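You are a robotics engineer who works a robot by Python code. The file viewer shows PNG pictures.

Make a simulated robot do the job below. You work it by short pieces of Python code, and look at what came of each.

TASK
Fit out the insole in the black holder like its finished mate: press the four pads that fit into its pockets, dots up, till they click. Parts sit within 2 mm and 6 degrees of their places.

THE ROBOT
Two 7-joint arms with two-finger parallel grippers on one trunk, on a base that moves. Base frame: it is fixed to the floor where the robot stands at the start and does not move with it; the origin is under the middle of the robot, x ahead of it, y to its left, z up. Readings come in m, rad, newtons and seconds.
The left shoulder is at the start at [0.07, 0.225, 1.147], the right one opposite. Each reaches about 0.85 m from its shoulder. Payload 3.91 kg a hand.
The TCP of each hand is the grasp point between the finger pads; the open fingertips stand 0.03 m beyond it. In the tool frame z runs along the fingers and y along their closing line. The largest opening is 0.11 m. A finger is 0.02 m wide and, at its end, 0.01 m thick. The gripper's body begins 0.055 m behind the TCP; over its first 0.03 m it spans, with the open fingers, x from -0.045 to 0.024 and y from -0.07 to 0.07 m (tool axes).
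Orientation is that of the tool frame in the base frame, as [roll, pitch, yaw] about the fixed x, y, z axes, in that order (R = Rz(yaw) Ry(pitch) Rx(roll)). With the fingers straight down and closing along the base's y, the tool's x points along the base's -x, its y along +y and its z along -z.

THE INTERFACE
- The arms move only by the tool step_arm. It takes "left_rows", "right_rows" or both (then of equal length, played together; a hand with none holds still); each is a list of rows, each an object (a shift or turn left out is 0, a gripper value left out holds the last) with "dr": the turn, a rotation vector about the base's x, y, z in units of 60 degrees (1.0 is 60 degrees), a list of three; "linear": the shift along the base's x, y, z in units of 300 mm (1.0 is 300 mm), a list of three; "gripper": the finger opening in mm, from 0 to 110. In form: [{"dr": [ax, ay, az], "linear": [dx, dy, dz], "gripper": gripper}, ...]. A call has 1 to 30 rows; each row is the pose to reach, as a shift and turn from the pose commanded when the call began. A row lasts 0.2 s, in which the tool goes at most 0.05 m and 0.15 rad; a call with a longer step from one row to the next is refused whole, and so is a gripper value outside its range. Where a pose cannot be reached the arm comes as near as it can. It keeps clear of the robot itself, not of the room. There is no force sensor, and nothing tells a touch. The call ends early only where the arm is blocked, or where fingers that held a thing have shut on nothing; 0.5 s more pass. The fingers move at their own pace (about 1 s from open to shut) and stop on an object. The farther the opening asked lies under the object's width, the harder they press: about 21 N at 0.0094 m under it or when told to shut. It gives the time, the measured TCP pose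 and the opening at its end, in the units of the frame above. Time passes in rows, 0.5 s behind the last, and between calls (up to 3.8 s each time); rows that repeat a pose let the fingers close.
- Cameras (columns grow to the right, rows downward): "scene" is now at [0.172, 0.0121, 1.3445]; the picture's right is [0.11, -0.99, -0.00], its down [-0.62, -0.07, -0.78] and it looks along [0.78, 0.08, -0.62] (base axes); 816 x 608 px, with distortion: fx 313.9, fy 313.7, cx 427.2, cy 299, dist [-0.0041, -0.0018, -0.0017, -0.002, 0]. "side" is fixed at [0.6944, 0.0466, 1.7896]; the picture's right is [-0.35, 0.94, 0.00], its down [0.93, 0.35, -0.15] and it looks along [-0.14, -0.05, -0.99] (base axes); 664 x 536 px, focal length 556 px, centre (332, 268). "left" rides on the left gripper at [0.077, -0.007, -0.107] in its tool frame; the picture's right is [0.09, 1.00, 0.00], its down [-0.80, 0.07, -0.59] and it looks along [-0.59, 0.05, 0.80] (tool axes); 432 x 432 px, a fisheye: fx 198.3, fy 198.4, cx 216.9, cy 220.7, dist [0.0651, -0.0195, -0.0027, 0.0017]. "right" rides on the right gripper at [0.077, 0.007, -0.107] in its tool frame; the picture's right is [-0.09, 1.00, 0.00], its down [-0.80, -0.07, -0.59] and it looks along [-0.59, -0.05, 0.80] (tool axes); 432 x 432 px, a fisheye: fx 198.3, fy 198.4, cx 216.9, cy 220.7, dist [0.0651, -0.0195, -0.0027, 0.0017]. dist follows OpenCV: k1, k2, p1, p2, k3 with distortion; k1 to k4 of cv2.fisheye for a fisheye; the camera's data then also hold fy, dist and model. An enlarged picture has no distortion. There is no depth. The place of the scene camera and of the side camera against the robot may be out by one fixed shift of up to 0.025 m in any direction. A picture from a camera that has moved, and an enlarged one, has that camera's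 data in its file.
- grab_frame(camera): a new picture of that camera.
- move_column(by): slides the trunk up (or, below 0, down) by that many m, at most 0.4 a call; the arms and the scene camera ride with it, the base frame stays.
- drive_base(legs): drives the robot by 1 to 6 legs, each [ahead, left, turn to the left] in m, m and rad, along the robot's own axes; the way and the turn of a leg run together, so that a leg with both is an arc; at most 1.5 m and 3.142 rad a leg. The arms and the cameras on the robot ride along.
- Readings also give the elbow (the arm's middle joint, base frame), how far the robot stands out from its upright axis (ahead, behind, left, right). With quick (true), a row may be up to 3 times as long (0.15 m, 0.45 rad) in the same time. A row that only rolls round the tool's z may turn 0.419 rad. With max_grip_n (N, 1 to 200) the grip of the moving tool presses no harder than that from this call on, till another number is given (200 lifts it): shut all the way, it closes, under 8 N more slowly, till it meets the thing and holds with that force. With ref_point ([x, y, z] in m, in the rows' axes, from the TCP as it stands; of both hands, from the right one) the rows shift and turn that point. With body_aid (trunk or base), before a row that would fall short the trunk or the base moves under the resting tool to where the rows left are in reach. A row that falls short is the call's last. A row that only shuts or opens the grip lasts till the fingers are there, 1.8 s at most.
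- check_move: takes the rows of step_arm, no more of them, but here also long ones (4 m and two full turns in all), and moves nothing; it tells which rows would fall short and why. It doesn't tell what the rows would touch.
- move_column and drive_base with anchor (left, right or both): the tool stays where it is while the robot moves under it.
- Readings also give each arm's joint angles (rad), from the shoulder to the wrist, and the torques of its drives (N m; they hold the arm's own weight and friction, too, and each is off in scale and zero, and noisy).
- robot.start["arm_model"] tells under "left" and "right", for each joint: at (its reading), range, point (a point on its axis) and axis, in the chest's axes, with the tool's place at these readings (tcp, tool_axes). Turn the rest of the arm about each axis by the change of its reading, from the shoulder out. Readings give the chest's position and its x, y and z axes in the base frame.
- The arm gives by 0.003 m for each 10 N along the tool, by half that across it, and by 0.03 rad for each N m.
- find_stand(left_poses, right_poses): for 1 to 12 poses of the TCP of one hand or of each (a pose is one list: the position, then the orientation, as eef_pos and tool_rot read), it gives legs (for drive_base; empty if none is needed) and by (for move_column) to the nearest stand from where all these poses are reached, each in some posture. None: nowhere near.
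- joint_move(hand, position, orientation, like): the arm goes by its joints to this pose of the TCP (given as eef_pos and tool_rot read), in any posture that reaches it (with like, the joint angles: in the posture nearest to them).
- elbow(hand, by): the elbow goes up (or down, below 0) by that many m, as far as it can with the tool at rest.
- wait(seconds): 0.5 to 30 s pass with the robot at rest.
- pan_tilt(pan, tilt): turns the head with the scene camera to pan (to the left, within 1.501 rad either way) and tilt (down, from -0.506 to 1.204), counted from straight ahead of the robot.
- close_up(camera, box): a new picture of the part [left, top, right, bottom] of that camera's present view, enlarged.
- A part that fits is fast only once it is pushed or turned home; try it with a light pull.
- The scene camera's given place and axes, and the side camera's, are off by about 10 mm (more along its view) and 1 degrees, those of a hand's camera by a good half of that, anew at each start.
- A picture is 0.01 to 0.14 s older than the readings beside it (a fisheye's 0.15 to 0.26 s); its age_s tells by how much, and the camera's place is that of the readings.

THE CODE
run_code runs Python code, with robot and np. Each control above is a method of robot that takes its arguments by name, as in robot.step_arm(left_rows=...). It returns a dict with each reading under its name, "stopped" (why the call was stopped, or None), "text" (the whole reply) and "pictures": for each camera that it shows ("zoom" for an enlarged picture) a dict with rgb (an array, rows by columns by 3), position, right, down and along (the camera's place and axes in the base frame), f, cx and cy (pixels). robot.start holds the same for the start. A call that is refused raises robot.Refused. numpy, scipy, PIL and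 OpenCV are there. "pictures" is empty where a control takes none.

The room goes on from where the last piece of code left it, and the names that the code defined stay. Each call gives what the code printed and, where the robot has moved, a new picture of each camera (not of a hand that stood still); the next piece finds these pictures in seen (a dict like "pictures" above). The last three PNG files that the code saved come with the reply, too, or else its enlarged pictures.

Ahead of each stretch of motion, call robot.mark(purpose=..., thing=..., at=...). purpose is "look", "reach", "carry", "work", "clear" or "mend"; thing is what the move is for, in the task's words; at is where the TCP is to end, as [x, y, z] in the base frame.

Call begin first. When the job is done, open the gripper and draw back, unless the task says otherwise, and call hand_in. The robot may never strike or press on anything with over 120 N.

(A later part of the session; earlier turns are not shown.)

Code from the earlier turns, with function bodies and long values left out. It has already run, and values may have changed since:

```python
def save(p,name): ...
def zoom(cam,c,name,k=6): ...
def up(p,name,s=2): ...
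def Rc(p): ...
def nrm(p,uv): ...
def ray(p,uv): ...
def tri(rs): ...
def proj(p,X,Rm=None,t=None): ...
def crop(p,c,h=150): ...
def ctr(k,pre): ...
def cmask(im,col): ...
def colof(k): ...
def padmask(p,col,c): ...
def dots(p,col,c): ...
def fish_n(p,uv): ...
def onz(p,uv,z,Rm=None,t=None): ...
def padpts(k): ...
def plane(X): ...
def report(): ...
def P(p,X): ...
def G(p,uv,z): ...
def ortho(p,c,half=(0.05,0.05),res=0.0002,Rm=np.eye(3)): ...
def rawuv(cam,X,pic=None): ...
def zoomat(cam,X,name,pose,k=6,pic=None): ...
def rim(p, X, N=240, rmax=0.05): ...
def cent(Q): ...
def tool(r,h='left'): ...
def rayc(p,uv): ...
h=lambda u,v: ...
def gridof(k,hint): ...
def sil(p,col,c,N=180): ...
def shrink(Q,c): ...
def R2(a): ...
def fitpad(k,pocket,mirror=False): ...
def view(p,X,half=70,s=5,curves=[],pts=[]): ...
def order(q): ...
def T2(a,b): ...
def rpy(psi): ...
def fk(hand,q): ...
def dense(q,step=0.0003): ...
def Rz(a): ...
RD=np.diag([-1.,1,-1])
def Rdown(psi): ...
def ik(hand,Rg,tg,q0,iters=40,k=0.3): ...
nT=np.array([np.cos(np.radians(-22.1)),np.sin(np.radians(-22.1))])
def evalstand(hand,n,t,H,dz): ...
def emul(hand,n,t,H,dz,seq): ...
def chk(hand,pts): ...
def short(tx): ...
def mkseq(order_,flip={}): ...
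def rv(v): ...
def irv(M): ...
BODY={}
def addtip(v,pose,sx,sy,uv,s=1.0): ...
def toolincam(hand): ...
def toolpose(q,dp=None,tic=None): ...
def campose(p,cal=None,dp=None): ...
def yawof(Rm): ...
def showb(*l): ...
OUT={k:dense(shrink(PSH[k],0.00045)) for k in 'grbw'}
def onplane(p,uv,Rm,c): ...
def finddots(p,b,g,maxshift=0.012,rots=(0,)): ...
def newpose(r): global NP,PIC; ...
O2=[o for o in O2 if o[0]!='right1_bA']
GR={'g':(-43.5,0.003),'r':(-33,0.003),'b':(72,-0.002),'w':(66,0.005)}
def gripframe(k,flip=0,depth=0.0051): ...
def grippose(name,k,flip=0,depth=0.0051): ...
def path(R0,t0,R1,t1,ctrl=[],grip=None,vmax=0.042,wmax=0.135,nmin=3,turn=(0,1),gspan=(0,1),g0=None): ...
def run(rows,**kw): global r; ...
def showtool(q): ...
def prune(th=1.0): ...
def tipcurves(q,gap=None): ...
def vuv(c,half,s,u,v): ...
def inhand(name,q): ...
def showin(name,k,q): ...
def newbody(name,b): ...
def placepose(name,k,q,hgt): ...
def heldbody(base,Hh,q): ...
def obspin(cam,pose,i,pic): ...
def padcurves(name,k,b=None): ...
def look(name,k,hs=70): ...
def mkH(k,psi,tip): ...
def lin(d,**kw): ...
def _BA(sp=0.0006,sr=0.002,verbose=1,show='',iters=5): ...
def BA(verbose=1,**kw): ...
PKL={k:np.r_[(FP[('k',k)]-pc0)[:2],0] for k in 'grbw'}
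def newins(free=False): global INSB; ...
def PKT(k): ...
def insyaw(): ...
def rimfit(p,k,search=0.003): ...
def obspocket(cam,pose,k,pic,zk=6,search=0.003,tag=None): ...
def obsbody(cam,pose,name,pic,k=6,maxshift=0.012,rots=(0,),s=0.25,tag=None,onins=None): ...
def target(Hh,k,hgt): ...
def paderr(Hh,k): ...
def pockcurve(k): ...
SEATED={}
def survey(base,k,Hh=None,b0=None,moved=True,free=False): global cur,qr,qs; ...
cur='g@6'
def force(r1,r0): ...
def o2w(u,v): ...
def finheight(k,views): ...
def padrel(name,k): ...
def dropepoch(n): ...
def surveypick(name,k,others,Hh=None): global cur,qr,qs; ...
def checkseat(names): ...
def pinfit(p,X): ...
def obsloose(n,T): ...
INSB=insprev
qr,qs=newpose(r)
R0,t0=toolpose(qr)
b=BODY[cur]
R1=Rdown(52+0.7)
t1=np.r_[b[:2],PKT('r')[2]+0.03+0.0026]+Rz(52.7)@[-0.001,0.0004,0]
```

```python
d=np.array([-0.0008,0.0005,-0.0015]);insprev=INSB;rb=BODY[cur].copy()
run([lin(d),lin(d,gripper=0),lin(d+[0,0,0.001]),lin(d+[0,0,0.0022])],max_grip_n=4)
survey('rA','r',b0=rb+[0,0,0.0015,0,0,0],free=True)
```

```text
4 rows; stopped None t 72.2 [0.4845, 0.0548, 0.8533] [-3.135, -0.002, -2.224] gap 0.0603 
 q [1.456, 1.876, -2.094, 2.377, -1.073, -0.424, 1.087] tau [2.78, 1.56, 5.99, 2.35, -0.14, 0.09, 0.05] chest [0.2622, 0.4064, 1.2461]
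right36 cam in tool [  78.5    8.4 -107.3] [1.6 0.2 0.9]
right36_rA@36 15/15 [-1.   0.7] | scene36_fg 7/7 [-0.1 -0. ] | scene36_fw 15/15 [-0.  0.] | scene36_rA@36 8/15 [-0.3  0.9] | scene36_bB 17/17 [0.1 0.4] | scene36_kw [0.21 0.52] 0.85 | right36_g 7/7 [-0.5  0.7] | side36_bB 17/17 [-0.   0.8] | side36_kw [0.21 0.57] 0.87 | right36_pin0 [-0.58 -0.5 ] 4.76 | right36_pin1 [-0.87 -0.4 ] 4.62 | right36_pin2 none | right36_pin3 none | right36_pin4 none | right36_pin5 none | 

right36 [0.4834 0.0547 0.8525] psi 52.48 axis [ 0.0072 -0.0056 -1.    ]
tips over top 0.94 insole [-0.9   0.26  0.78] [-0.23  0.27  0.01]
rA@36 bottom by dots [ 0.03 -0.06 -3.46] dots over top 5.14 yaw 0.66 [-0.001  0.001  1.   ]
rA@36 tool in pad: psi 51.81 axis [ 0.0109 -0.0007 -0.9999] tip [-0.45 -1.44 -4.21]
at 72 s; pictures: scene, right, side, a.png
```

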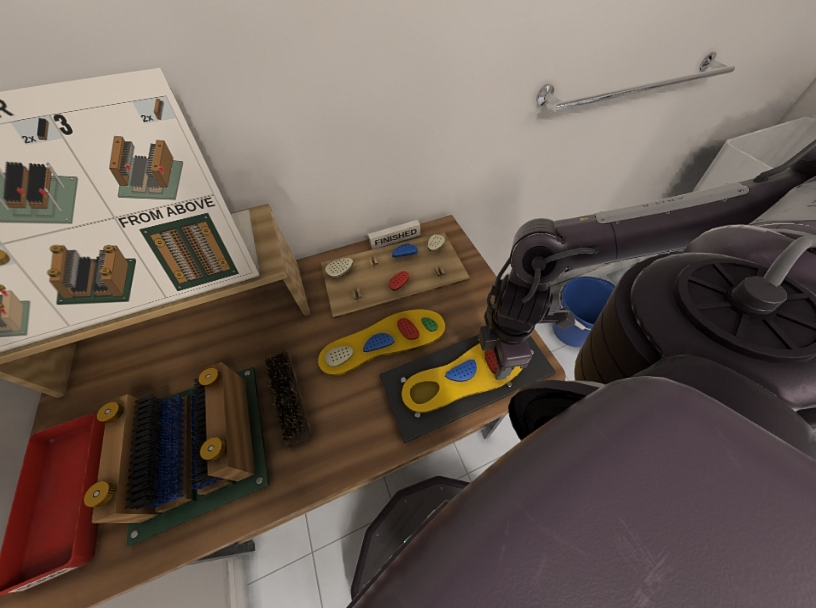

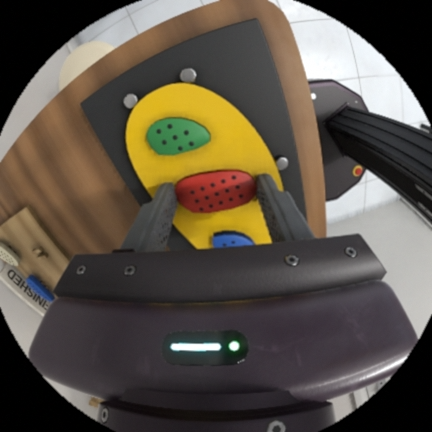

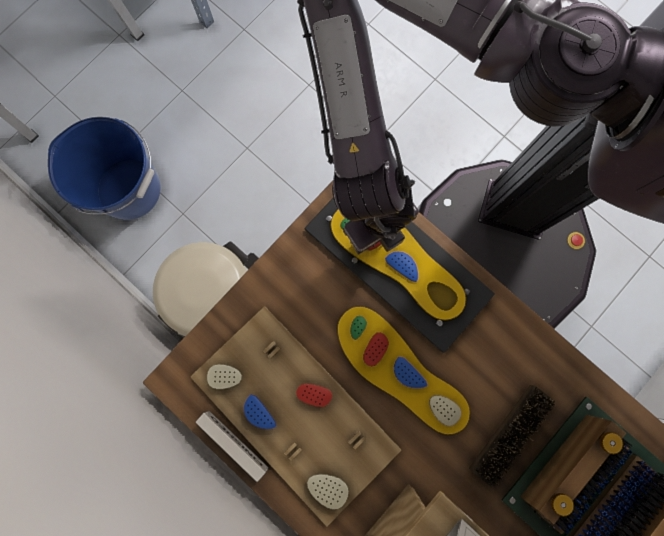

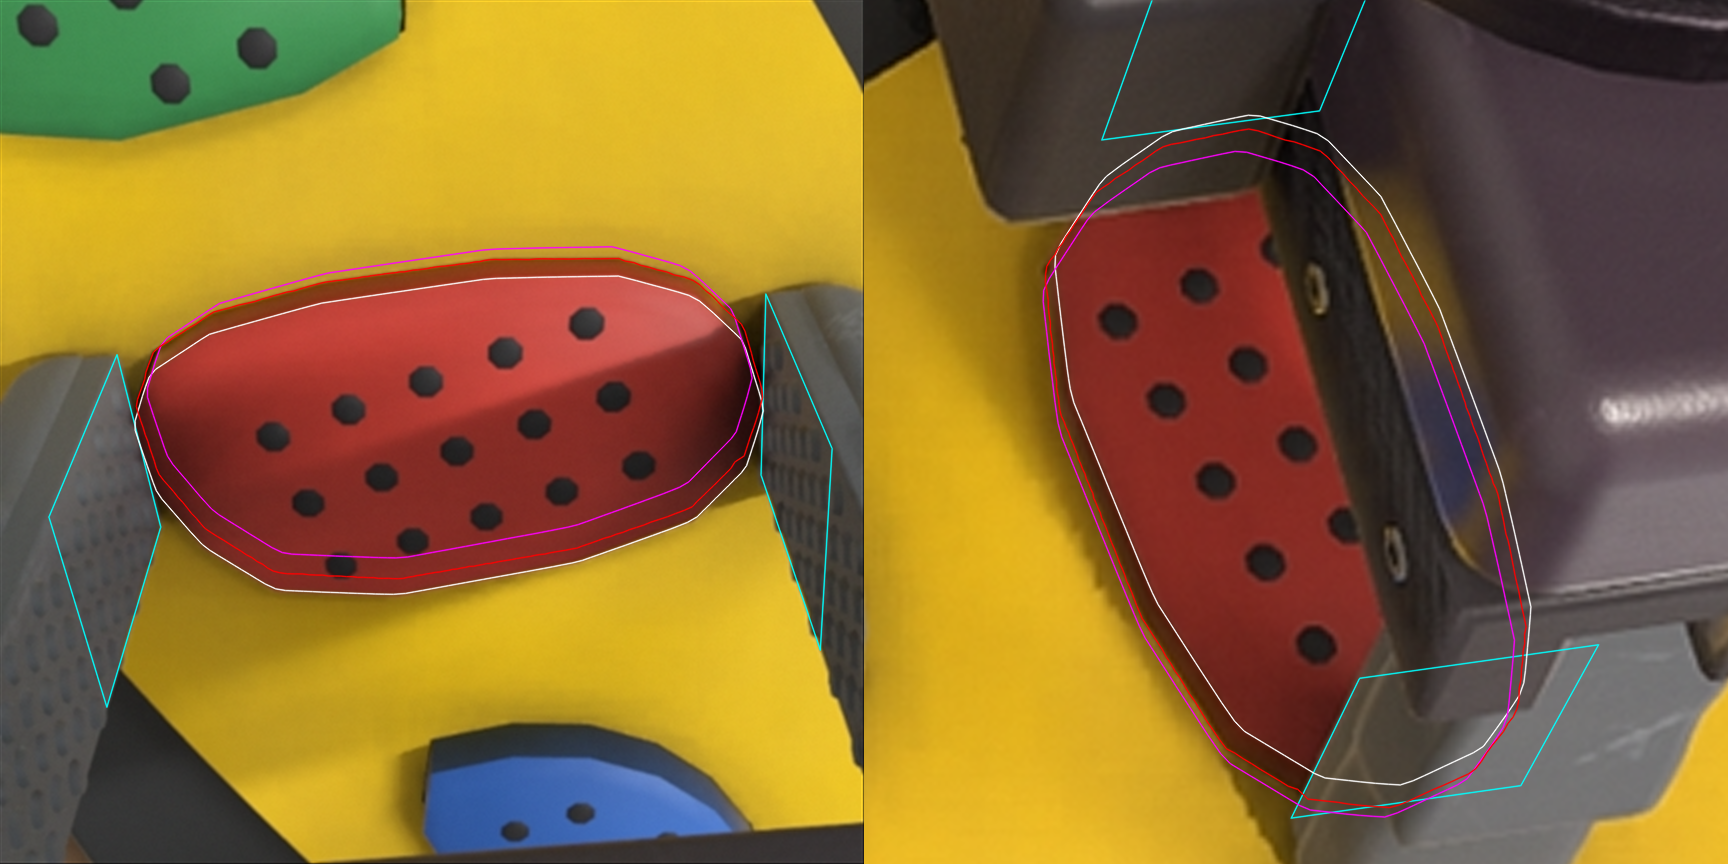

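```python
R0,t0=toolpose(qr)
dropepoch(36);INSB=insprev
SEATED['rA']=(Rz(0.62),PKL['r']+[0.00004,-0.00003,0.00518])
robot.mark(purpose='clear',thing='red pad',at=[float(v) for v in t0+[0,0,0.02]])
run([lin([0,0,-0.0011]),lin([0,0,-0.0011],gripper=68)])
t0=t0+[0,0,-0.0008]
Rg,tg,w=grippose('wS','w',180,0.0042);print(tg,w,yawof(Rg@RD))
robot.mark(purpose='reach',thing='white pad',at=[float(v) for v in tg])
th=tg-Rg[:,2]*0.012
run(path(R0,t0,Rg,th,ctrl=[t0+[0,0,0.09],th-Rg[:,2]*0.07],turn=(0.1,0.9),grip=53,gspan=(0.15,1),vmax=0.036),max_grip_n=200)
surveypick('wS','w',['rB','bA','fg','fr','fw']);print(gripframe('w')[1]@Rz(GR['w'][0]))
checkseat(['g','rA','bB'])
```

```text
2 rows; stopped None t 73.1 [0.4842, 0.0549, 0.8528] [-3.136, -0.002, -2.226] gap 0.0675 
 q [1.456, 1.873, -2.096, 2.374, -1.07, -0.422, 1.087] tau [2.05, 1.82, 5.68, 2.44, -0.19, -0.01, 0.03] chest [0.2621, 0.4065, 1.2462]
[ 0.8027 -0.1119  0.8503] 0.040447719594127796 106.09615227951907
14 rows; stopped None t 76.9 [0.8014, -0.1123, 0.8629] [-3.141, 0.003, -1.288] gap 0.0525 
 q [1.478, 0.979, -1.918, 0.85, -1.206, 0.237, -0.309] tau [16.12, 1.84, 6.22, -2.74, -0.04, -0.11, 0.08] chest [0.2644, 0.4055, 1.2464]
right37 cam in tool [  78.6    6.2 -107.4] [-0.7  1.  -0.4]
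scene37_wS 15/15 [-0.1  0.1] | right37_wS 15/15 [ 1.3 -0. ] | scene37_rB 15/15 [-0. -0.] | scene37_bA 17/17 [-0.   0.1] | scene37_fg 7/7 [-0.  0.] | scene37_fr 15/15 [-0.  0.] | scene37_fw 15/15 [-0.  0.] | 

right37 [ 0.8032 -0.1132  0.8636] psi 106.14 axis [-0.0001  0.0028 -1.    ]
wS [ 0.8011 -0.1072  0.8245] yaw -139.91 normal [-0.0008 -0.      1.    ]
wS [ 0.8011 -0.1072  0.8245] yaw -139.91 normal [-0.0008 -0.      1.    ]
wS tool in pad: psi -113.95 axis [-0.0011 -0.0028 -1.    ] tip [6.3  0.45 9.07]
[0.005  0.0003 0.0249]
scene37_kw [0.73 0.6 ] 0.92 | scene37_g@s37 7/7 [0.3 0.7] | scene37_bB@s37 17/17 [0.5 0.7] | scene37_rA@s37 15/15 [0.5 0.7] | side37_kw [0.76 0.52] 0.93 | side37_g@s37 7/7 [0.4 0.7] | side37_bB@s37 17/17 [0.6 0.6] | side37_rA@s37 15/15 [0.4 0.7] | 

insole [-36.19  21.67  -0.01] [ -0.01   0.   -21.62]
g@s37 bottom by dots [ 75.82 -11.48  -3.53] dots over top 5.07 yaw 21.52 [-0.001   0.0013  1.    ]
rA@s37 bottom by dots [ 57.34 -11.2   -3.39] dots over top 5.21 yaw 22.27 [-0.001   0.0005  1.    ]
bB@s37 bottom by dots [32.08 -4.17 -3.5 ] dots over top 7.10 yaw 21.83 [0.     0.0001 1.    ]
at 77 s; pictures: scene, right, side, a.png
```

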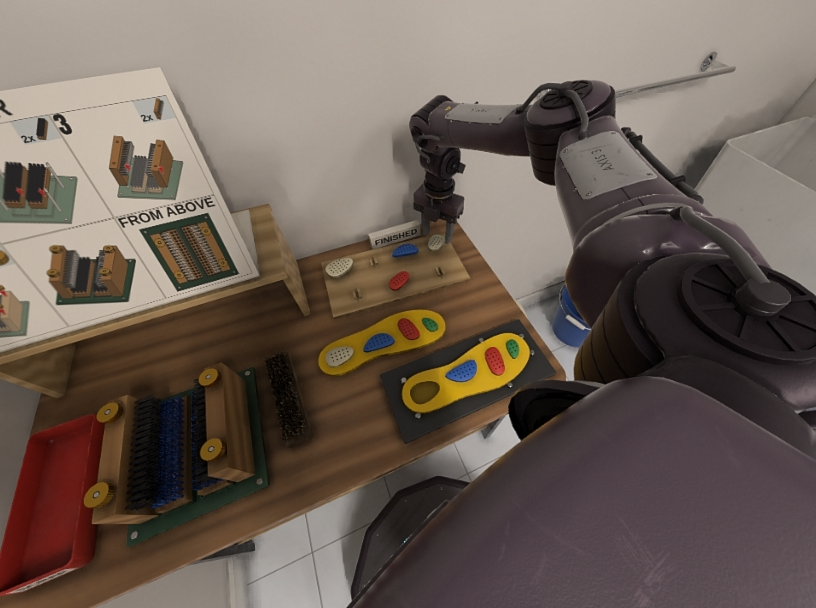

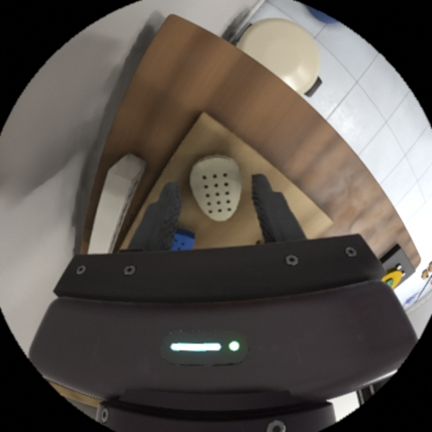

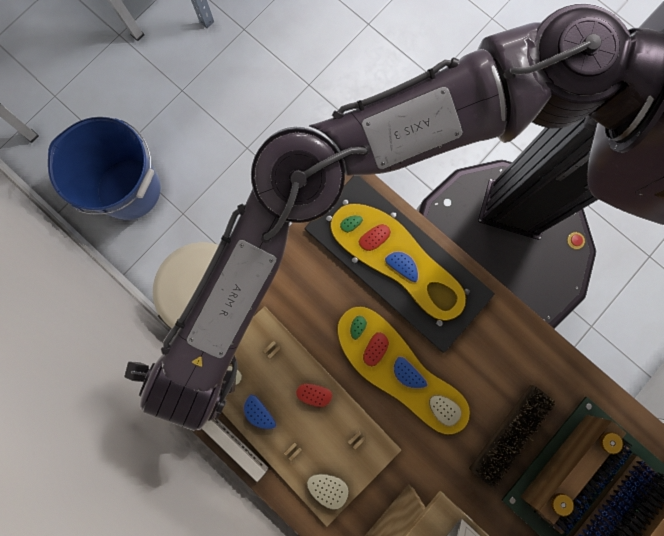

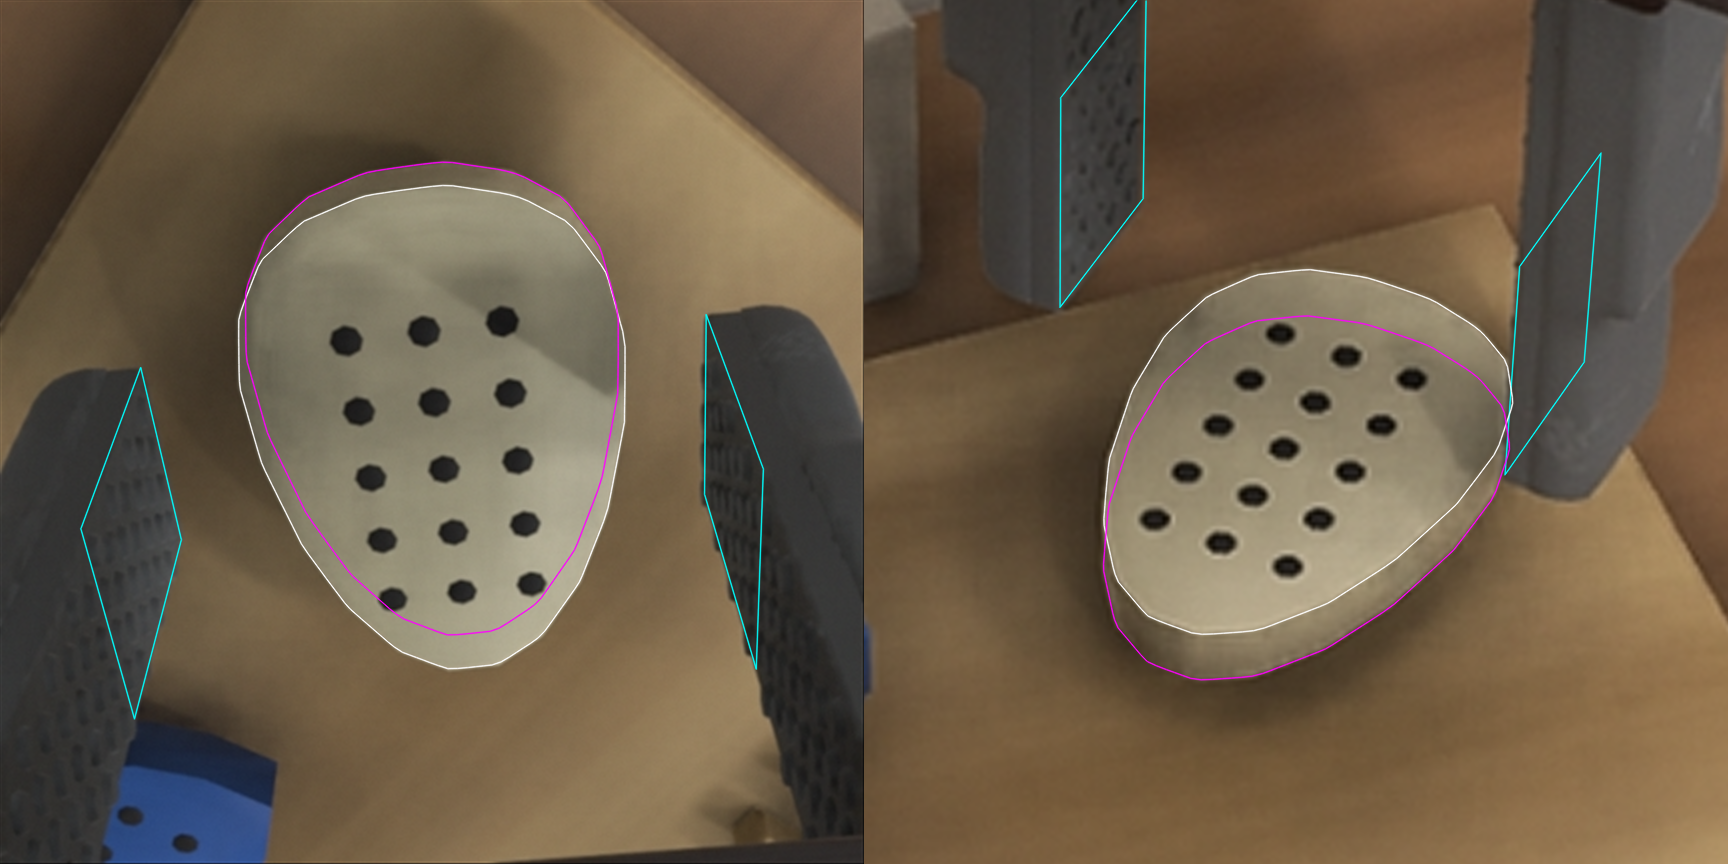

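```python
BODY[INSB]=BODY[insprev].copy()
Ri=rv(BODY['ins@13'][3:]);SEATED['g']=(Rz(-0.15),(BODY['g@s13'][:3]-BODY['ins@13'][:3])@Ri);T=SEATED['g']
O2[:]=[(o[0],'body',INSB,o[3]@T[0].T+T[1],o[4],o[5]) if o[2]=='g@s37' else o for o in O2];del BODY['g@s37']
BA()
for n in ['rA','bB']:
    nm=n+'@s37';padrel(nm,n[0]);Ri=rv(BODY[INSB][3:]);SEATED[n]=(Ri.T@rv(BODY[nm][3:]),(BODY[nm][:3]-BODY[INSB][:3])@Ri)
print(PKT('w'),insyaw())
Rg,tg,w=grippose('wS','w',180,0.0045);R0,t0=toolpose(qr)
rows=path(R0,t0,Rg,tg,vmax=0.008)
run(rows)
surveypick('wS','w',['rB','bA','fg','fw'])
```

```text
rA@s37 bottom by dots [ 0.07 -0.01 -3.34] dots over top 5.26 yaw 0.62 [-0.0005  0.001   1.    ]
bB@s37 bottom by dots [ 0.25  0.25 -3.48] dots over top 7.12 yaw 0.17 [0.0003 0.0002 1.    ]
[0.5432 0.1997 0.8205] 0.03472024888996344
4 rows; stopped None t 78.2 [0.8031, -0.1094, 0.85] [-3.141, 0.003, -1.288] gap 0.0525 
 q [1.445, 0.963, -1.915, 0.834, -1.178, 0.241, -0.302] tau [16.23, 1.69, 6.25, -3.29, 0.0, 0.01, 0.09] chest [0.2643, 0.4055, 1.2464]
right38 cam in tool [  77.4    7.4 -108.1] [-1.2 -0.9 -0.2]
scene38_wS 15/15 [0.  0.1] | right38_wS 15/15 [-0.1 -0.7] | scene38_rB 15/15 [-0.1 -0.1] | scene38_bA 17/17 [-0.1 -0. ] | scene38_fg 7/7 [-0.1 -0.1] | scene38_fw 15/15 [-0.1 -0.1] | 

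right38 [ 0.8026 -0.11    0.8506] psi 106.17 axis [-0.0011  0.0031 -1.    ]
wS [ 0.8011 -0.1072  0.8245] yaw -139.90 normal [-0.0008 -0.0002  1.    ]
wS [ 0.8011 -0.1072  0.8245] yaw -139.90 normal [-0.0008 -0.0002  1.    ]
wS tool in pad: psi -113.92 axis [-0.0005 -0.0035 -1.    ] tip [ 3.11  0.72 -3.92]
at 78 s; pictures: scene, right, side, a.png
```

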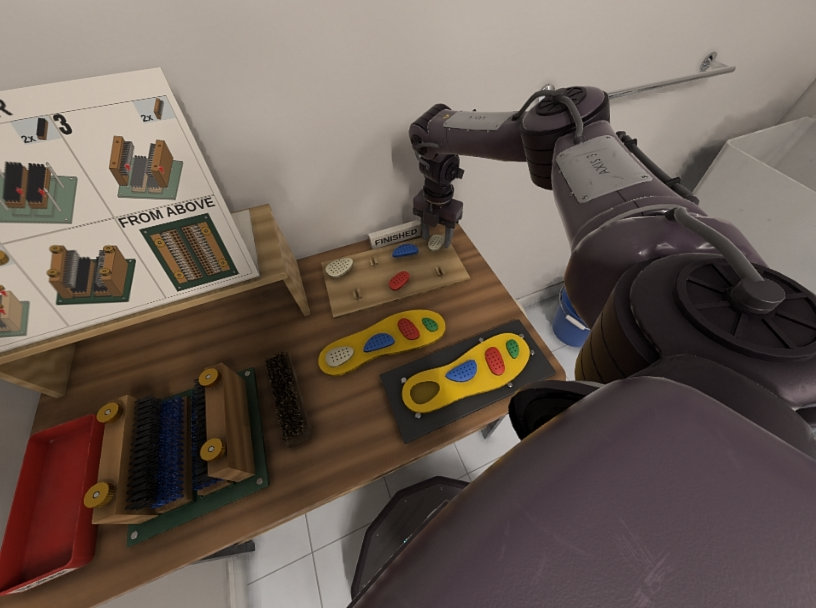

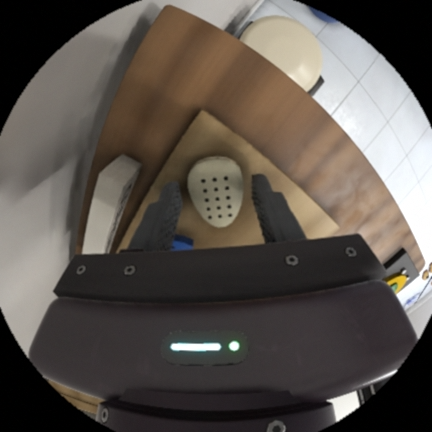

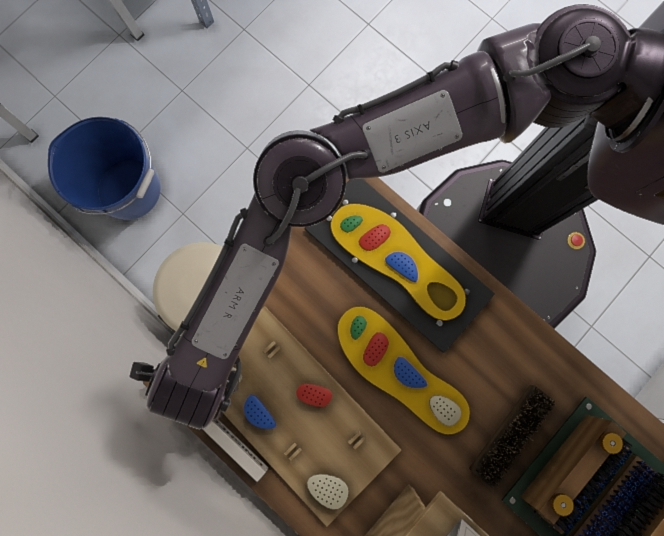

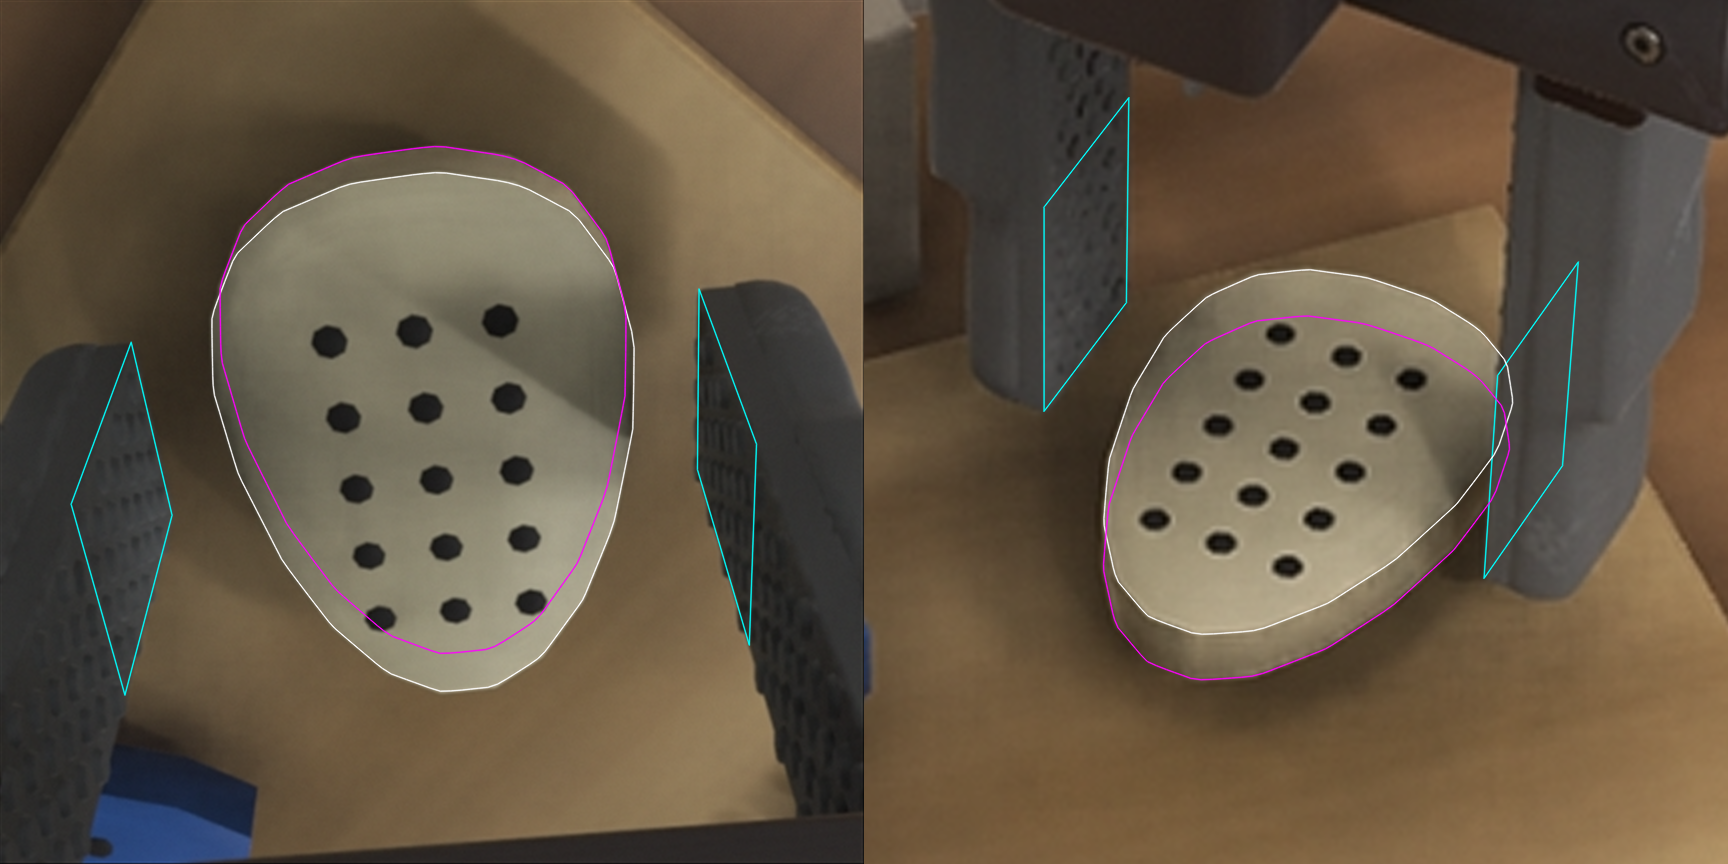

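```python
run([lin([0,0,0],gripper=0)],max_grip_n=14)
surveypick('wS','w',['rB','bA','fg','fw'],Hh=1)
```

```text
1 rows; stopped None t 79.3 [0.8028, -0.111, 0.8491] [-3.139, 0.002, -1.288] gap 0.0393 
 q [1.445, 0.969, -1.915, 0.838, -1.176, 0.239, -0.302] tau [16.01, 2.31, 6.35, -2.27, -0.02, -0.07, 0.05] chest [0.2646, 0.4056, 1.2464]
right39 cam in tool [  77.7    6.5 -109. ] [-0.9  0.9  0.9]
scene39_wS@39 15/15 [-0.4  1. ] | right39_wS@39 15/15 [-0.1  1.3] | scene39_rB 15/15 [-0. -0.] | scene39_bA 17/17 [-0.   0.1] | scene39_fg 7/7 [-0.  0.] | scene39_fw 15/15 [-0. -0.] | 

right39 [ 0.8031 -0.1107  0.8501] psi 106.21 axis [ 0.0011  0.0026 -1.    ]
wS [ 0.801  -0.1072  0.8245] yaw -139.91 normal [-0.0008 -0.0002  1.    ]
wS@39 [ 0.802  -0.1077  0.8246] yaw -139.82 normal [-0.0069  0.0156  0.9999]
wS@39 tool in pad: psi -113.97 axis [-0.0073 -0.0176 -0.9998] tip [ 3.12  0.26 -4.51]
at 79 s; pictures: scene, right, side, a.png
```

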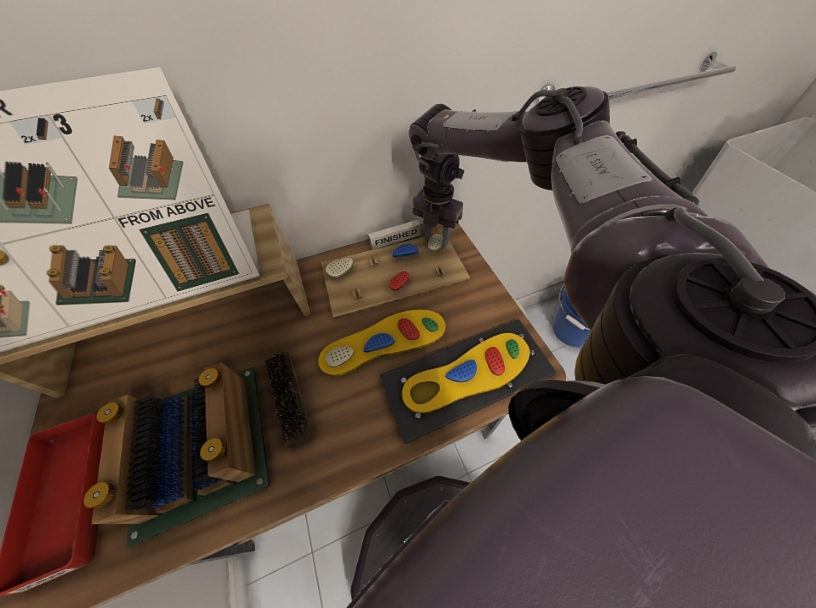

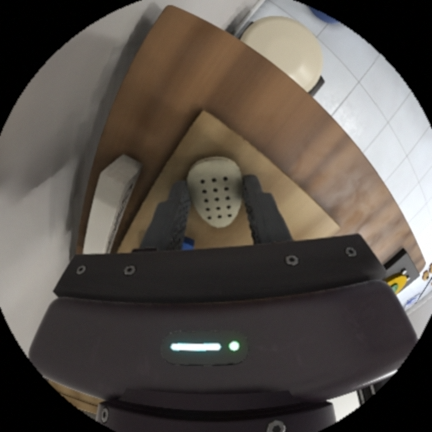

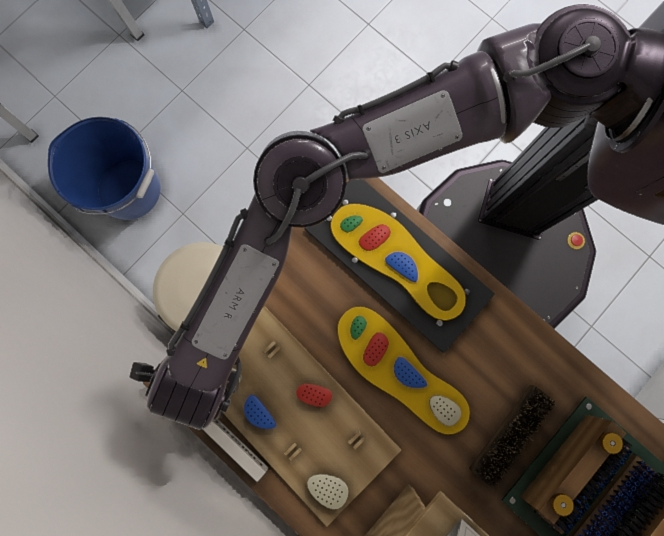

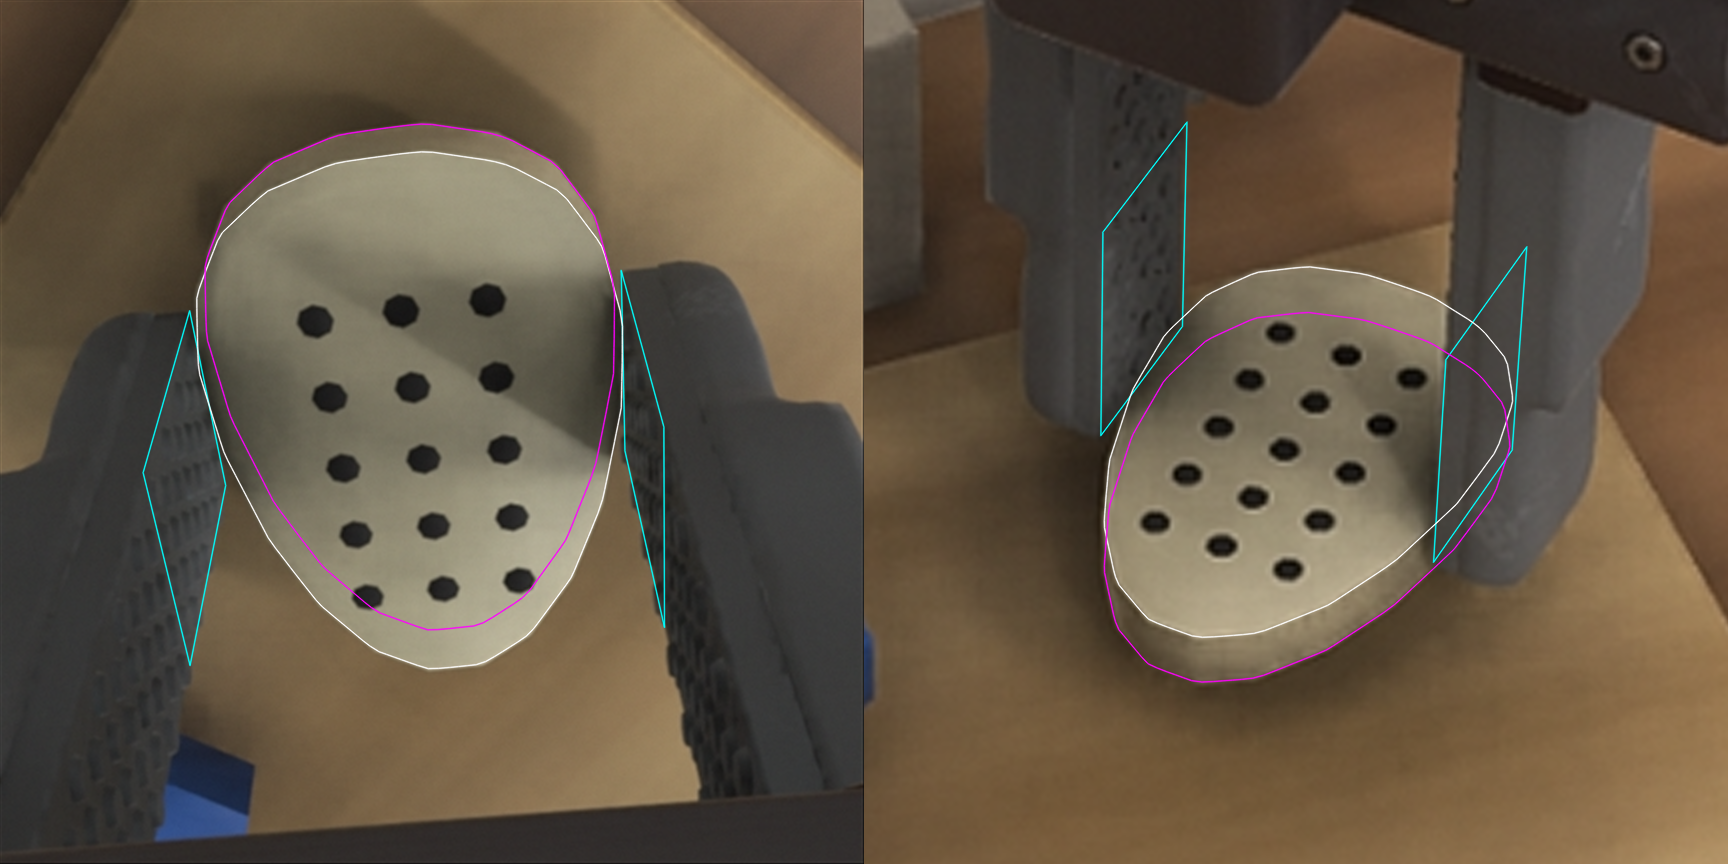

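```python
Hh=inhand(cur,qr);R0,t0=toolpose(qr);R1,t1=target(Hh,'w',0.004)
rows=path(R0,t0,R1,t1,ctrl=[t0+[0,0,0.09],t1+[0,0,0.08]],turn=(0.12,0.93),vmax=0.032,wmax=0.145)
mx=max(((t0+np.array(x['linear'])*0.3+rv(np.array(x['dr'])*np.pi/3)@R0@[0.105,y,-0.11])[:2]@nT) for x in rows for y in(-0.015,0.03));print('camera nearest to wall',mx)
assert mx<0.88
robot.mark(purpose='carry',thing='white pad',at=[float(v) for v in target(Hh,'w',-0.002)[1]])
run(rows)
survey('wS','w',Hh)
```

```text
camera nearest to wall 0.8617308710331495
22 rows; stopped None t 84.3 [0.5418, 0.2052, 0.8585] [-3.139, 0.013, 1.154] gap 0.0393 
 q [1.503, 1.056, -2.063, 2.351, -1.194, -0.401, -1.447] tau [10.14, 1.1, 6.05, 2.45, -0.07, 0.06, 0.0] chest [0.2632, 0.4066, 1.2463]
right40 cam in tool [  78.5    7.1 -108.3] [1.9 0.3 0.9]
right40_wS@40 15/15 [0. 0.] | scene40_fw 15/15 [-0. -0.] | right40_fr 15/15 [-0.6 -0.4] | scene40_g 7/7 [ 0. -0.] | scene40_bB 16/17 [-0. -0.] | scene40_rA 15/15 [-0.1 -0.1] | right40_pin0 none | right40_pin1 none | right40_pin2 none | right40_pin3 [-1.18  0.3 ] 4.78 | right40_pin4 [-0.66 -0.05] 4.68 | right40_pin5 none | 

right40 [0.5431 0.206  0.8586] psi -113.84 axis [-0.0069 -0.0106 -0.9999]
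tips over top 8.09 insole [-0.35  0.11 -0.01] [ 0.01 -0.01  0.06]
wS@40 bottom by dots [-1.15  3.27  4.26] dots over top 12.86 yaw 0.09 [-0.0008 -0.0104  0.9999]
wS@40 tool in pad: psi -113.99 axis [-0.0079 -0.0211 -0.9997] tip [ 2.91  0.31 -4.8 ]
pad bottom by hand [-1.28  3.08  3.98] yaw 0.07 [-0.0004 -0.0071  1.    ]
at 84 s; pictures: scene, right, side, a.png
```

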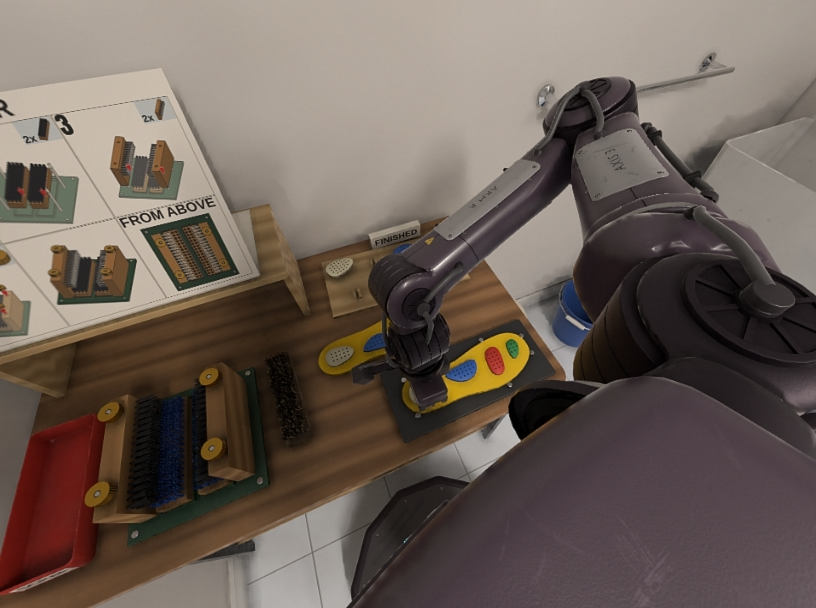

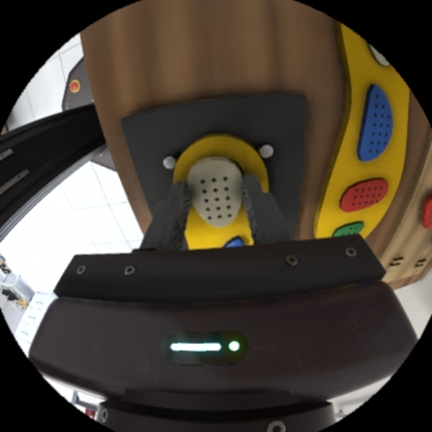

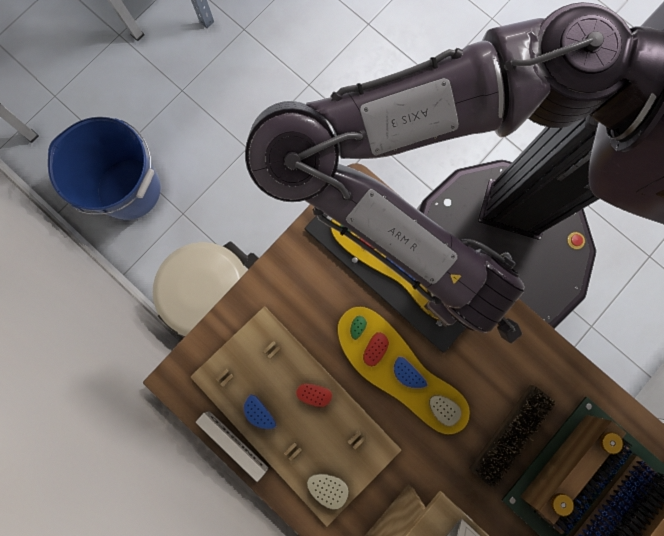

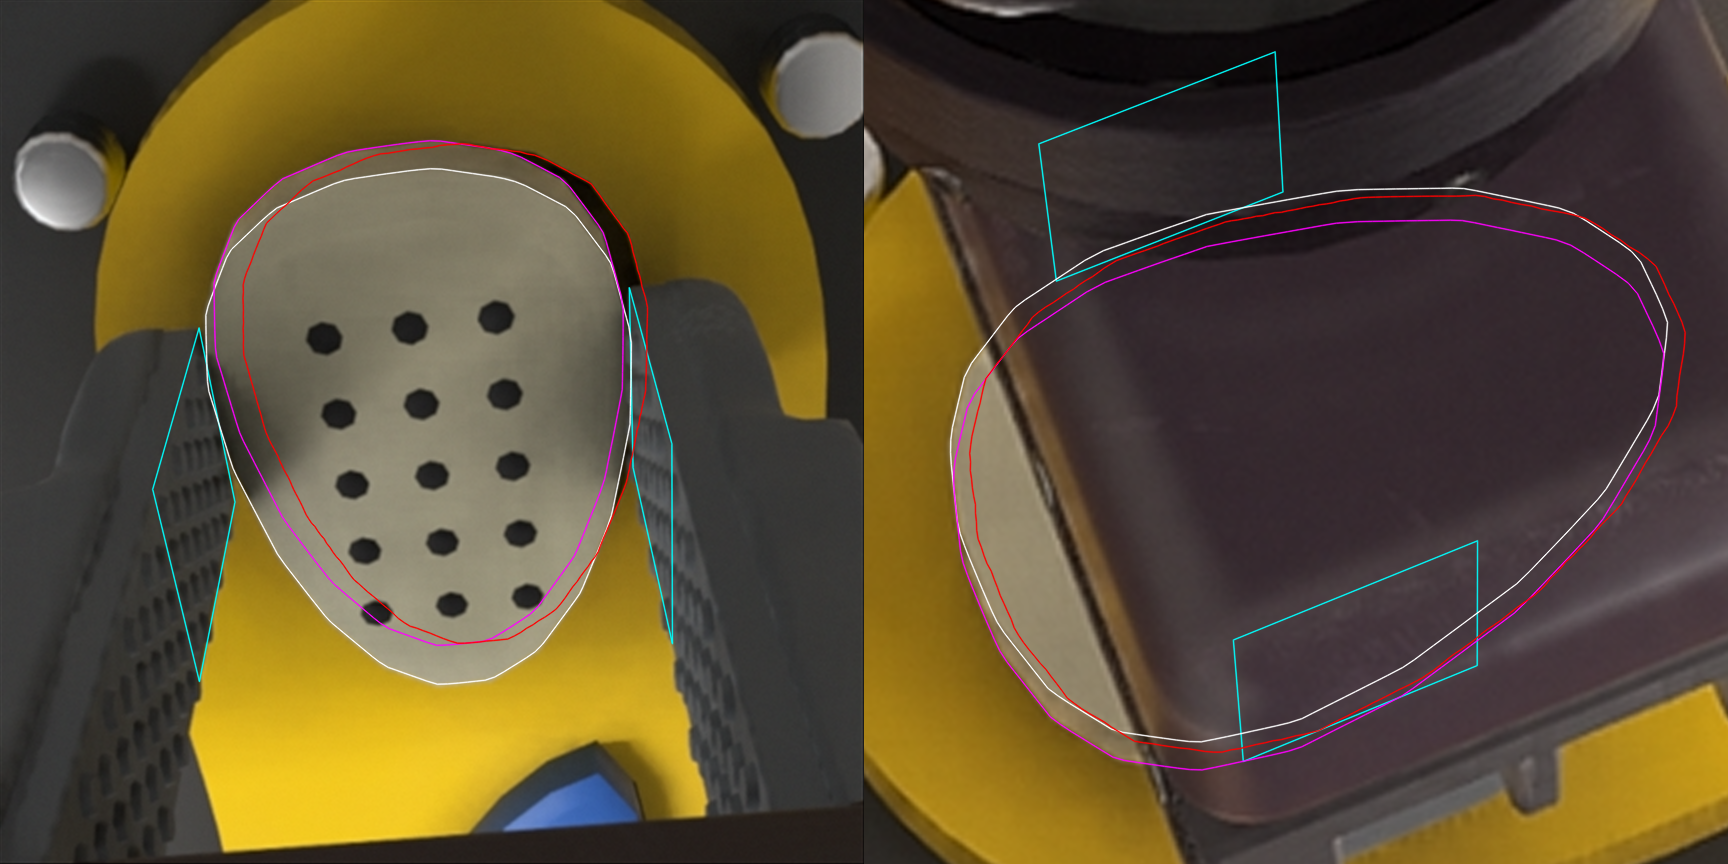

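```python
obsbody('right',qr,'fb',PIC['right'],maxshift=0.004);BA();paderr(Hh,'w')
R0,t0=toolpose(qr);R1,t1=target(Hh,'w',0.0018)
t1[:2]=t0[:2]+(t1-t0)[:2]*0.85
run(path(R0,t0,R1,t1,vmax=0.006))
survey('wS','w',Hh);obsbody('right',qr,'fb',PIC['right'],maxshift=0.004);BA();paderr(Hh,'w')
```

```text
right40_fb 17/17 [-0. -0.] | 

pad bottom by hand [-1.27  3.11  4.03] yaw 0.06 [-0.0005 -0.0077  1.    ]
3 rows; stopped None t 85.6 [0.5438, 0.2021, 0.8565] [3.139, 0.017, 1.154] gap 0.0393 
 q [1.497, 1.063, -2.068, 2.344, -1.19, -0.414, -1.461] tau [9.44, 1.12, 5.93, 2.15, -0.09, -0.06, -0.02] chest [0.2633, 0.4067, 1.2463]
right41 cam in tool [  79.     6.6 -106.9] [-0.5  0.3  1.2]
right41_wS@41 15/15 [0.1 0.1] | scene41_fw 15/15 [ 0. -0.] | right41_fr 15/15 [-0.7  0.8] | scene41_g 7/7 [ 0.1 -0. ] | scene41_bB 16/17 [ 0.  -0.1] | scene41_rA 15/15 [-0. -0.] | right41_pin0 none | right41_pin1 none | right41_pin2 none | right41_pin3 [0.78 0.38] 4.75 | right41_pin4 [0.34 0.43] 4.66 | right41_pin5 none | 

right41 [0.5439 0.2035 0.8568] psi -113.88 axis [-0.003  -0.0167 -0.9999]
tips over top 6.24 insole [-0.32  0.07 -0.01] [ 0.02 -0.01  0.05]
wS@41 bottom by dots [-0.21  0.69  2.45] dots over top 11.05 yaw 0.05 [-0.0047 -0.004   1.    ]
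wS@41 tool in pad: psi -113.98 axis [-0.0079 -0.0212 -0.9997] tip [ 2.89  0.3  -4.82]
pad bottom by hand [-0.34  0.48  2.16] yaw 0.04 [-0.0044 -0.0009  1.    ]
right41_fb 17/17 [-0.  0.] | 

pad bottom by hand [-0.34  0.49  2.17] yaw 0.03 [-0.0047 -0.0016  1.    ]
at 86 s; pictures: scene, right, side, a.png
```

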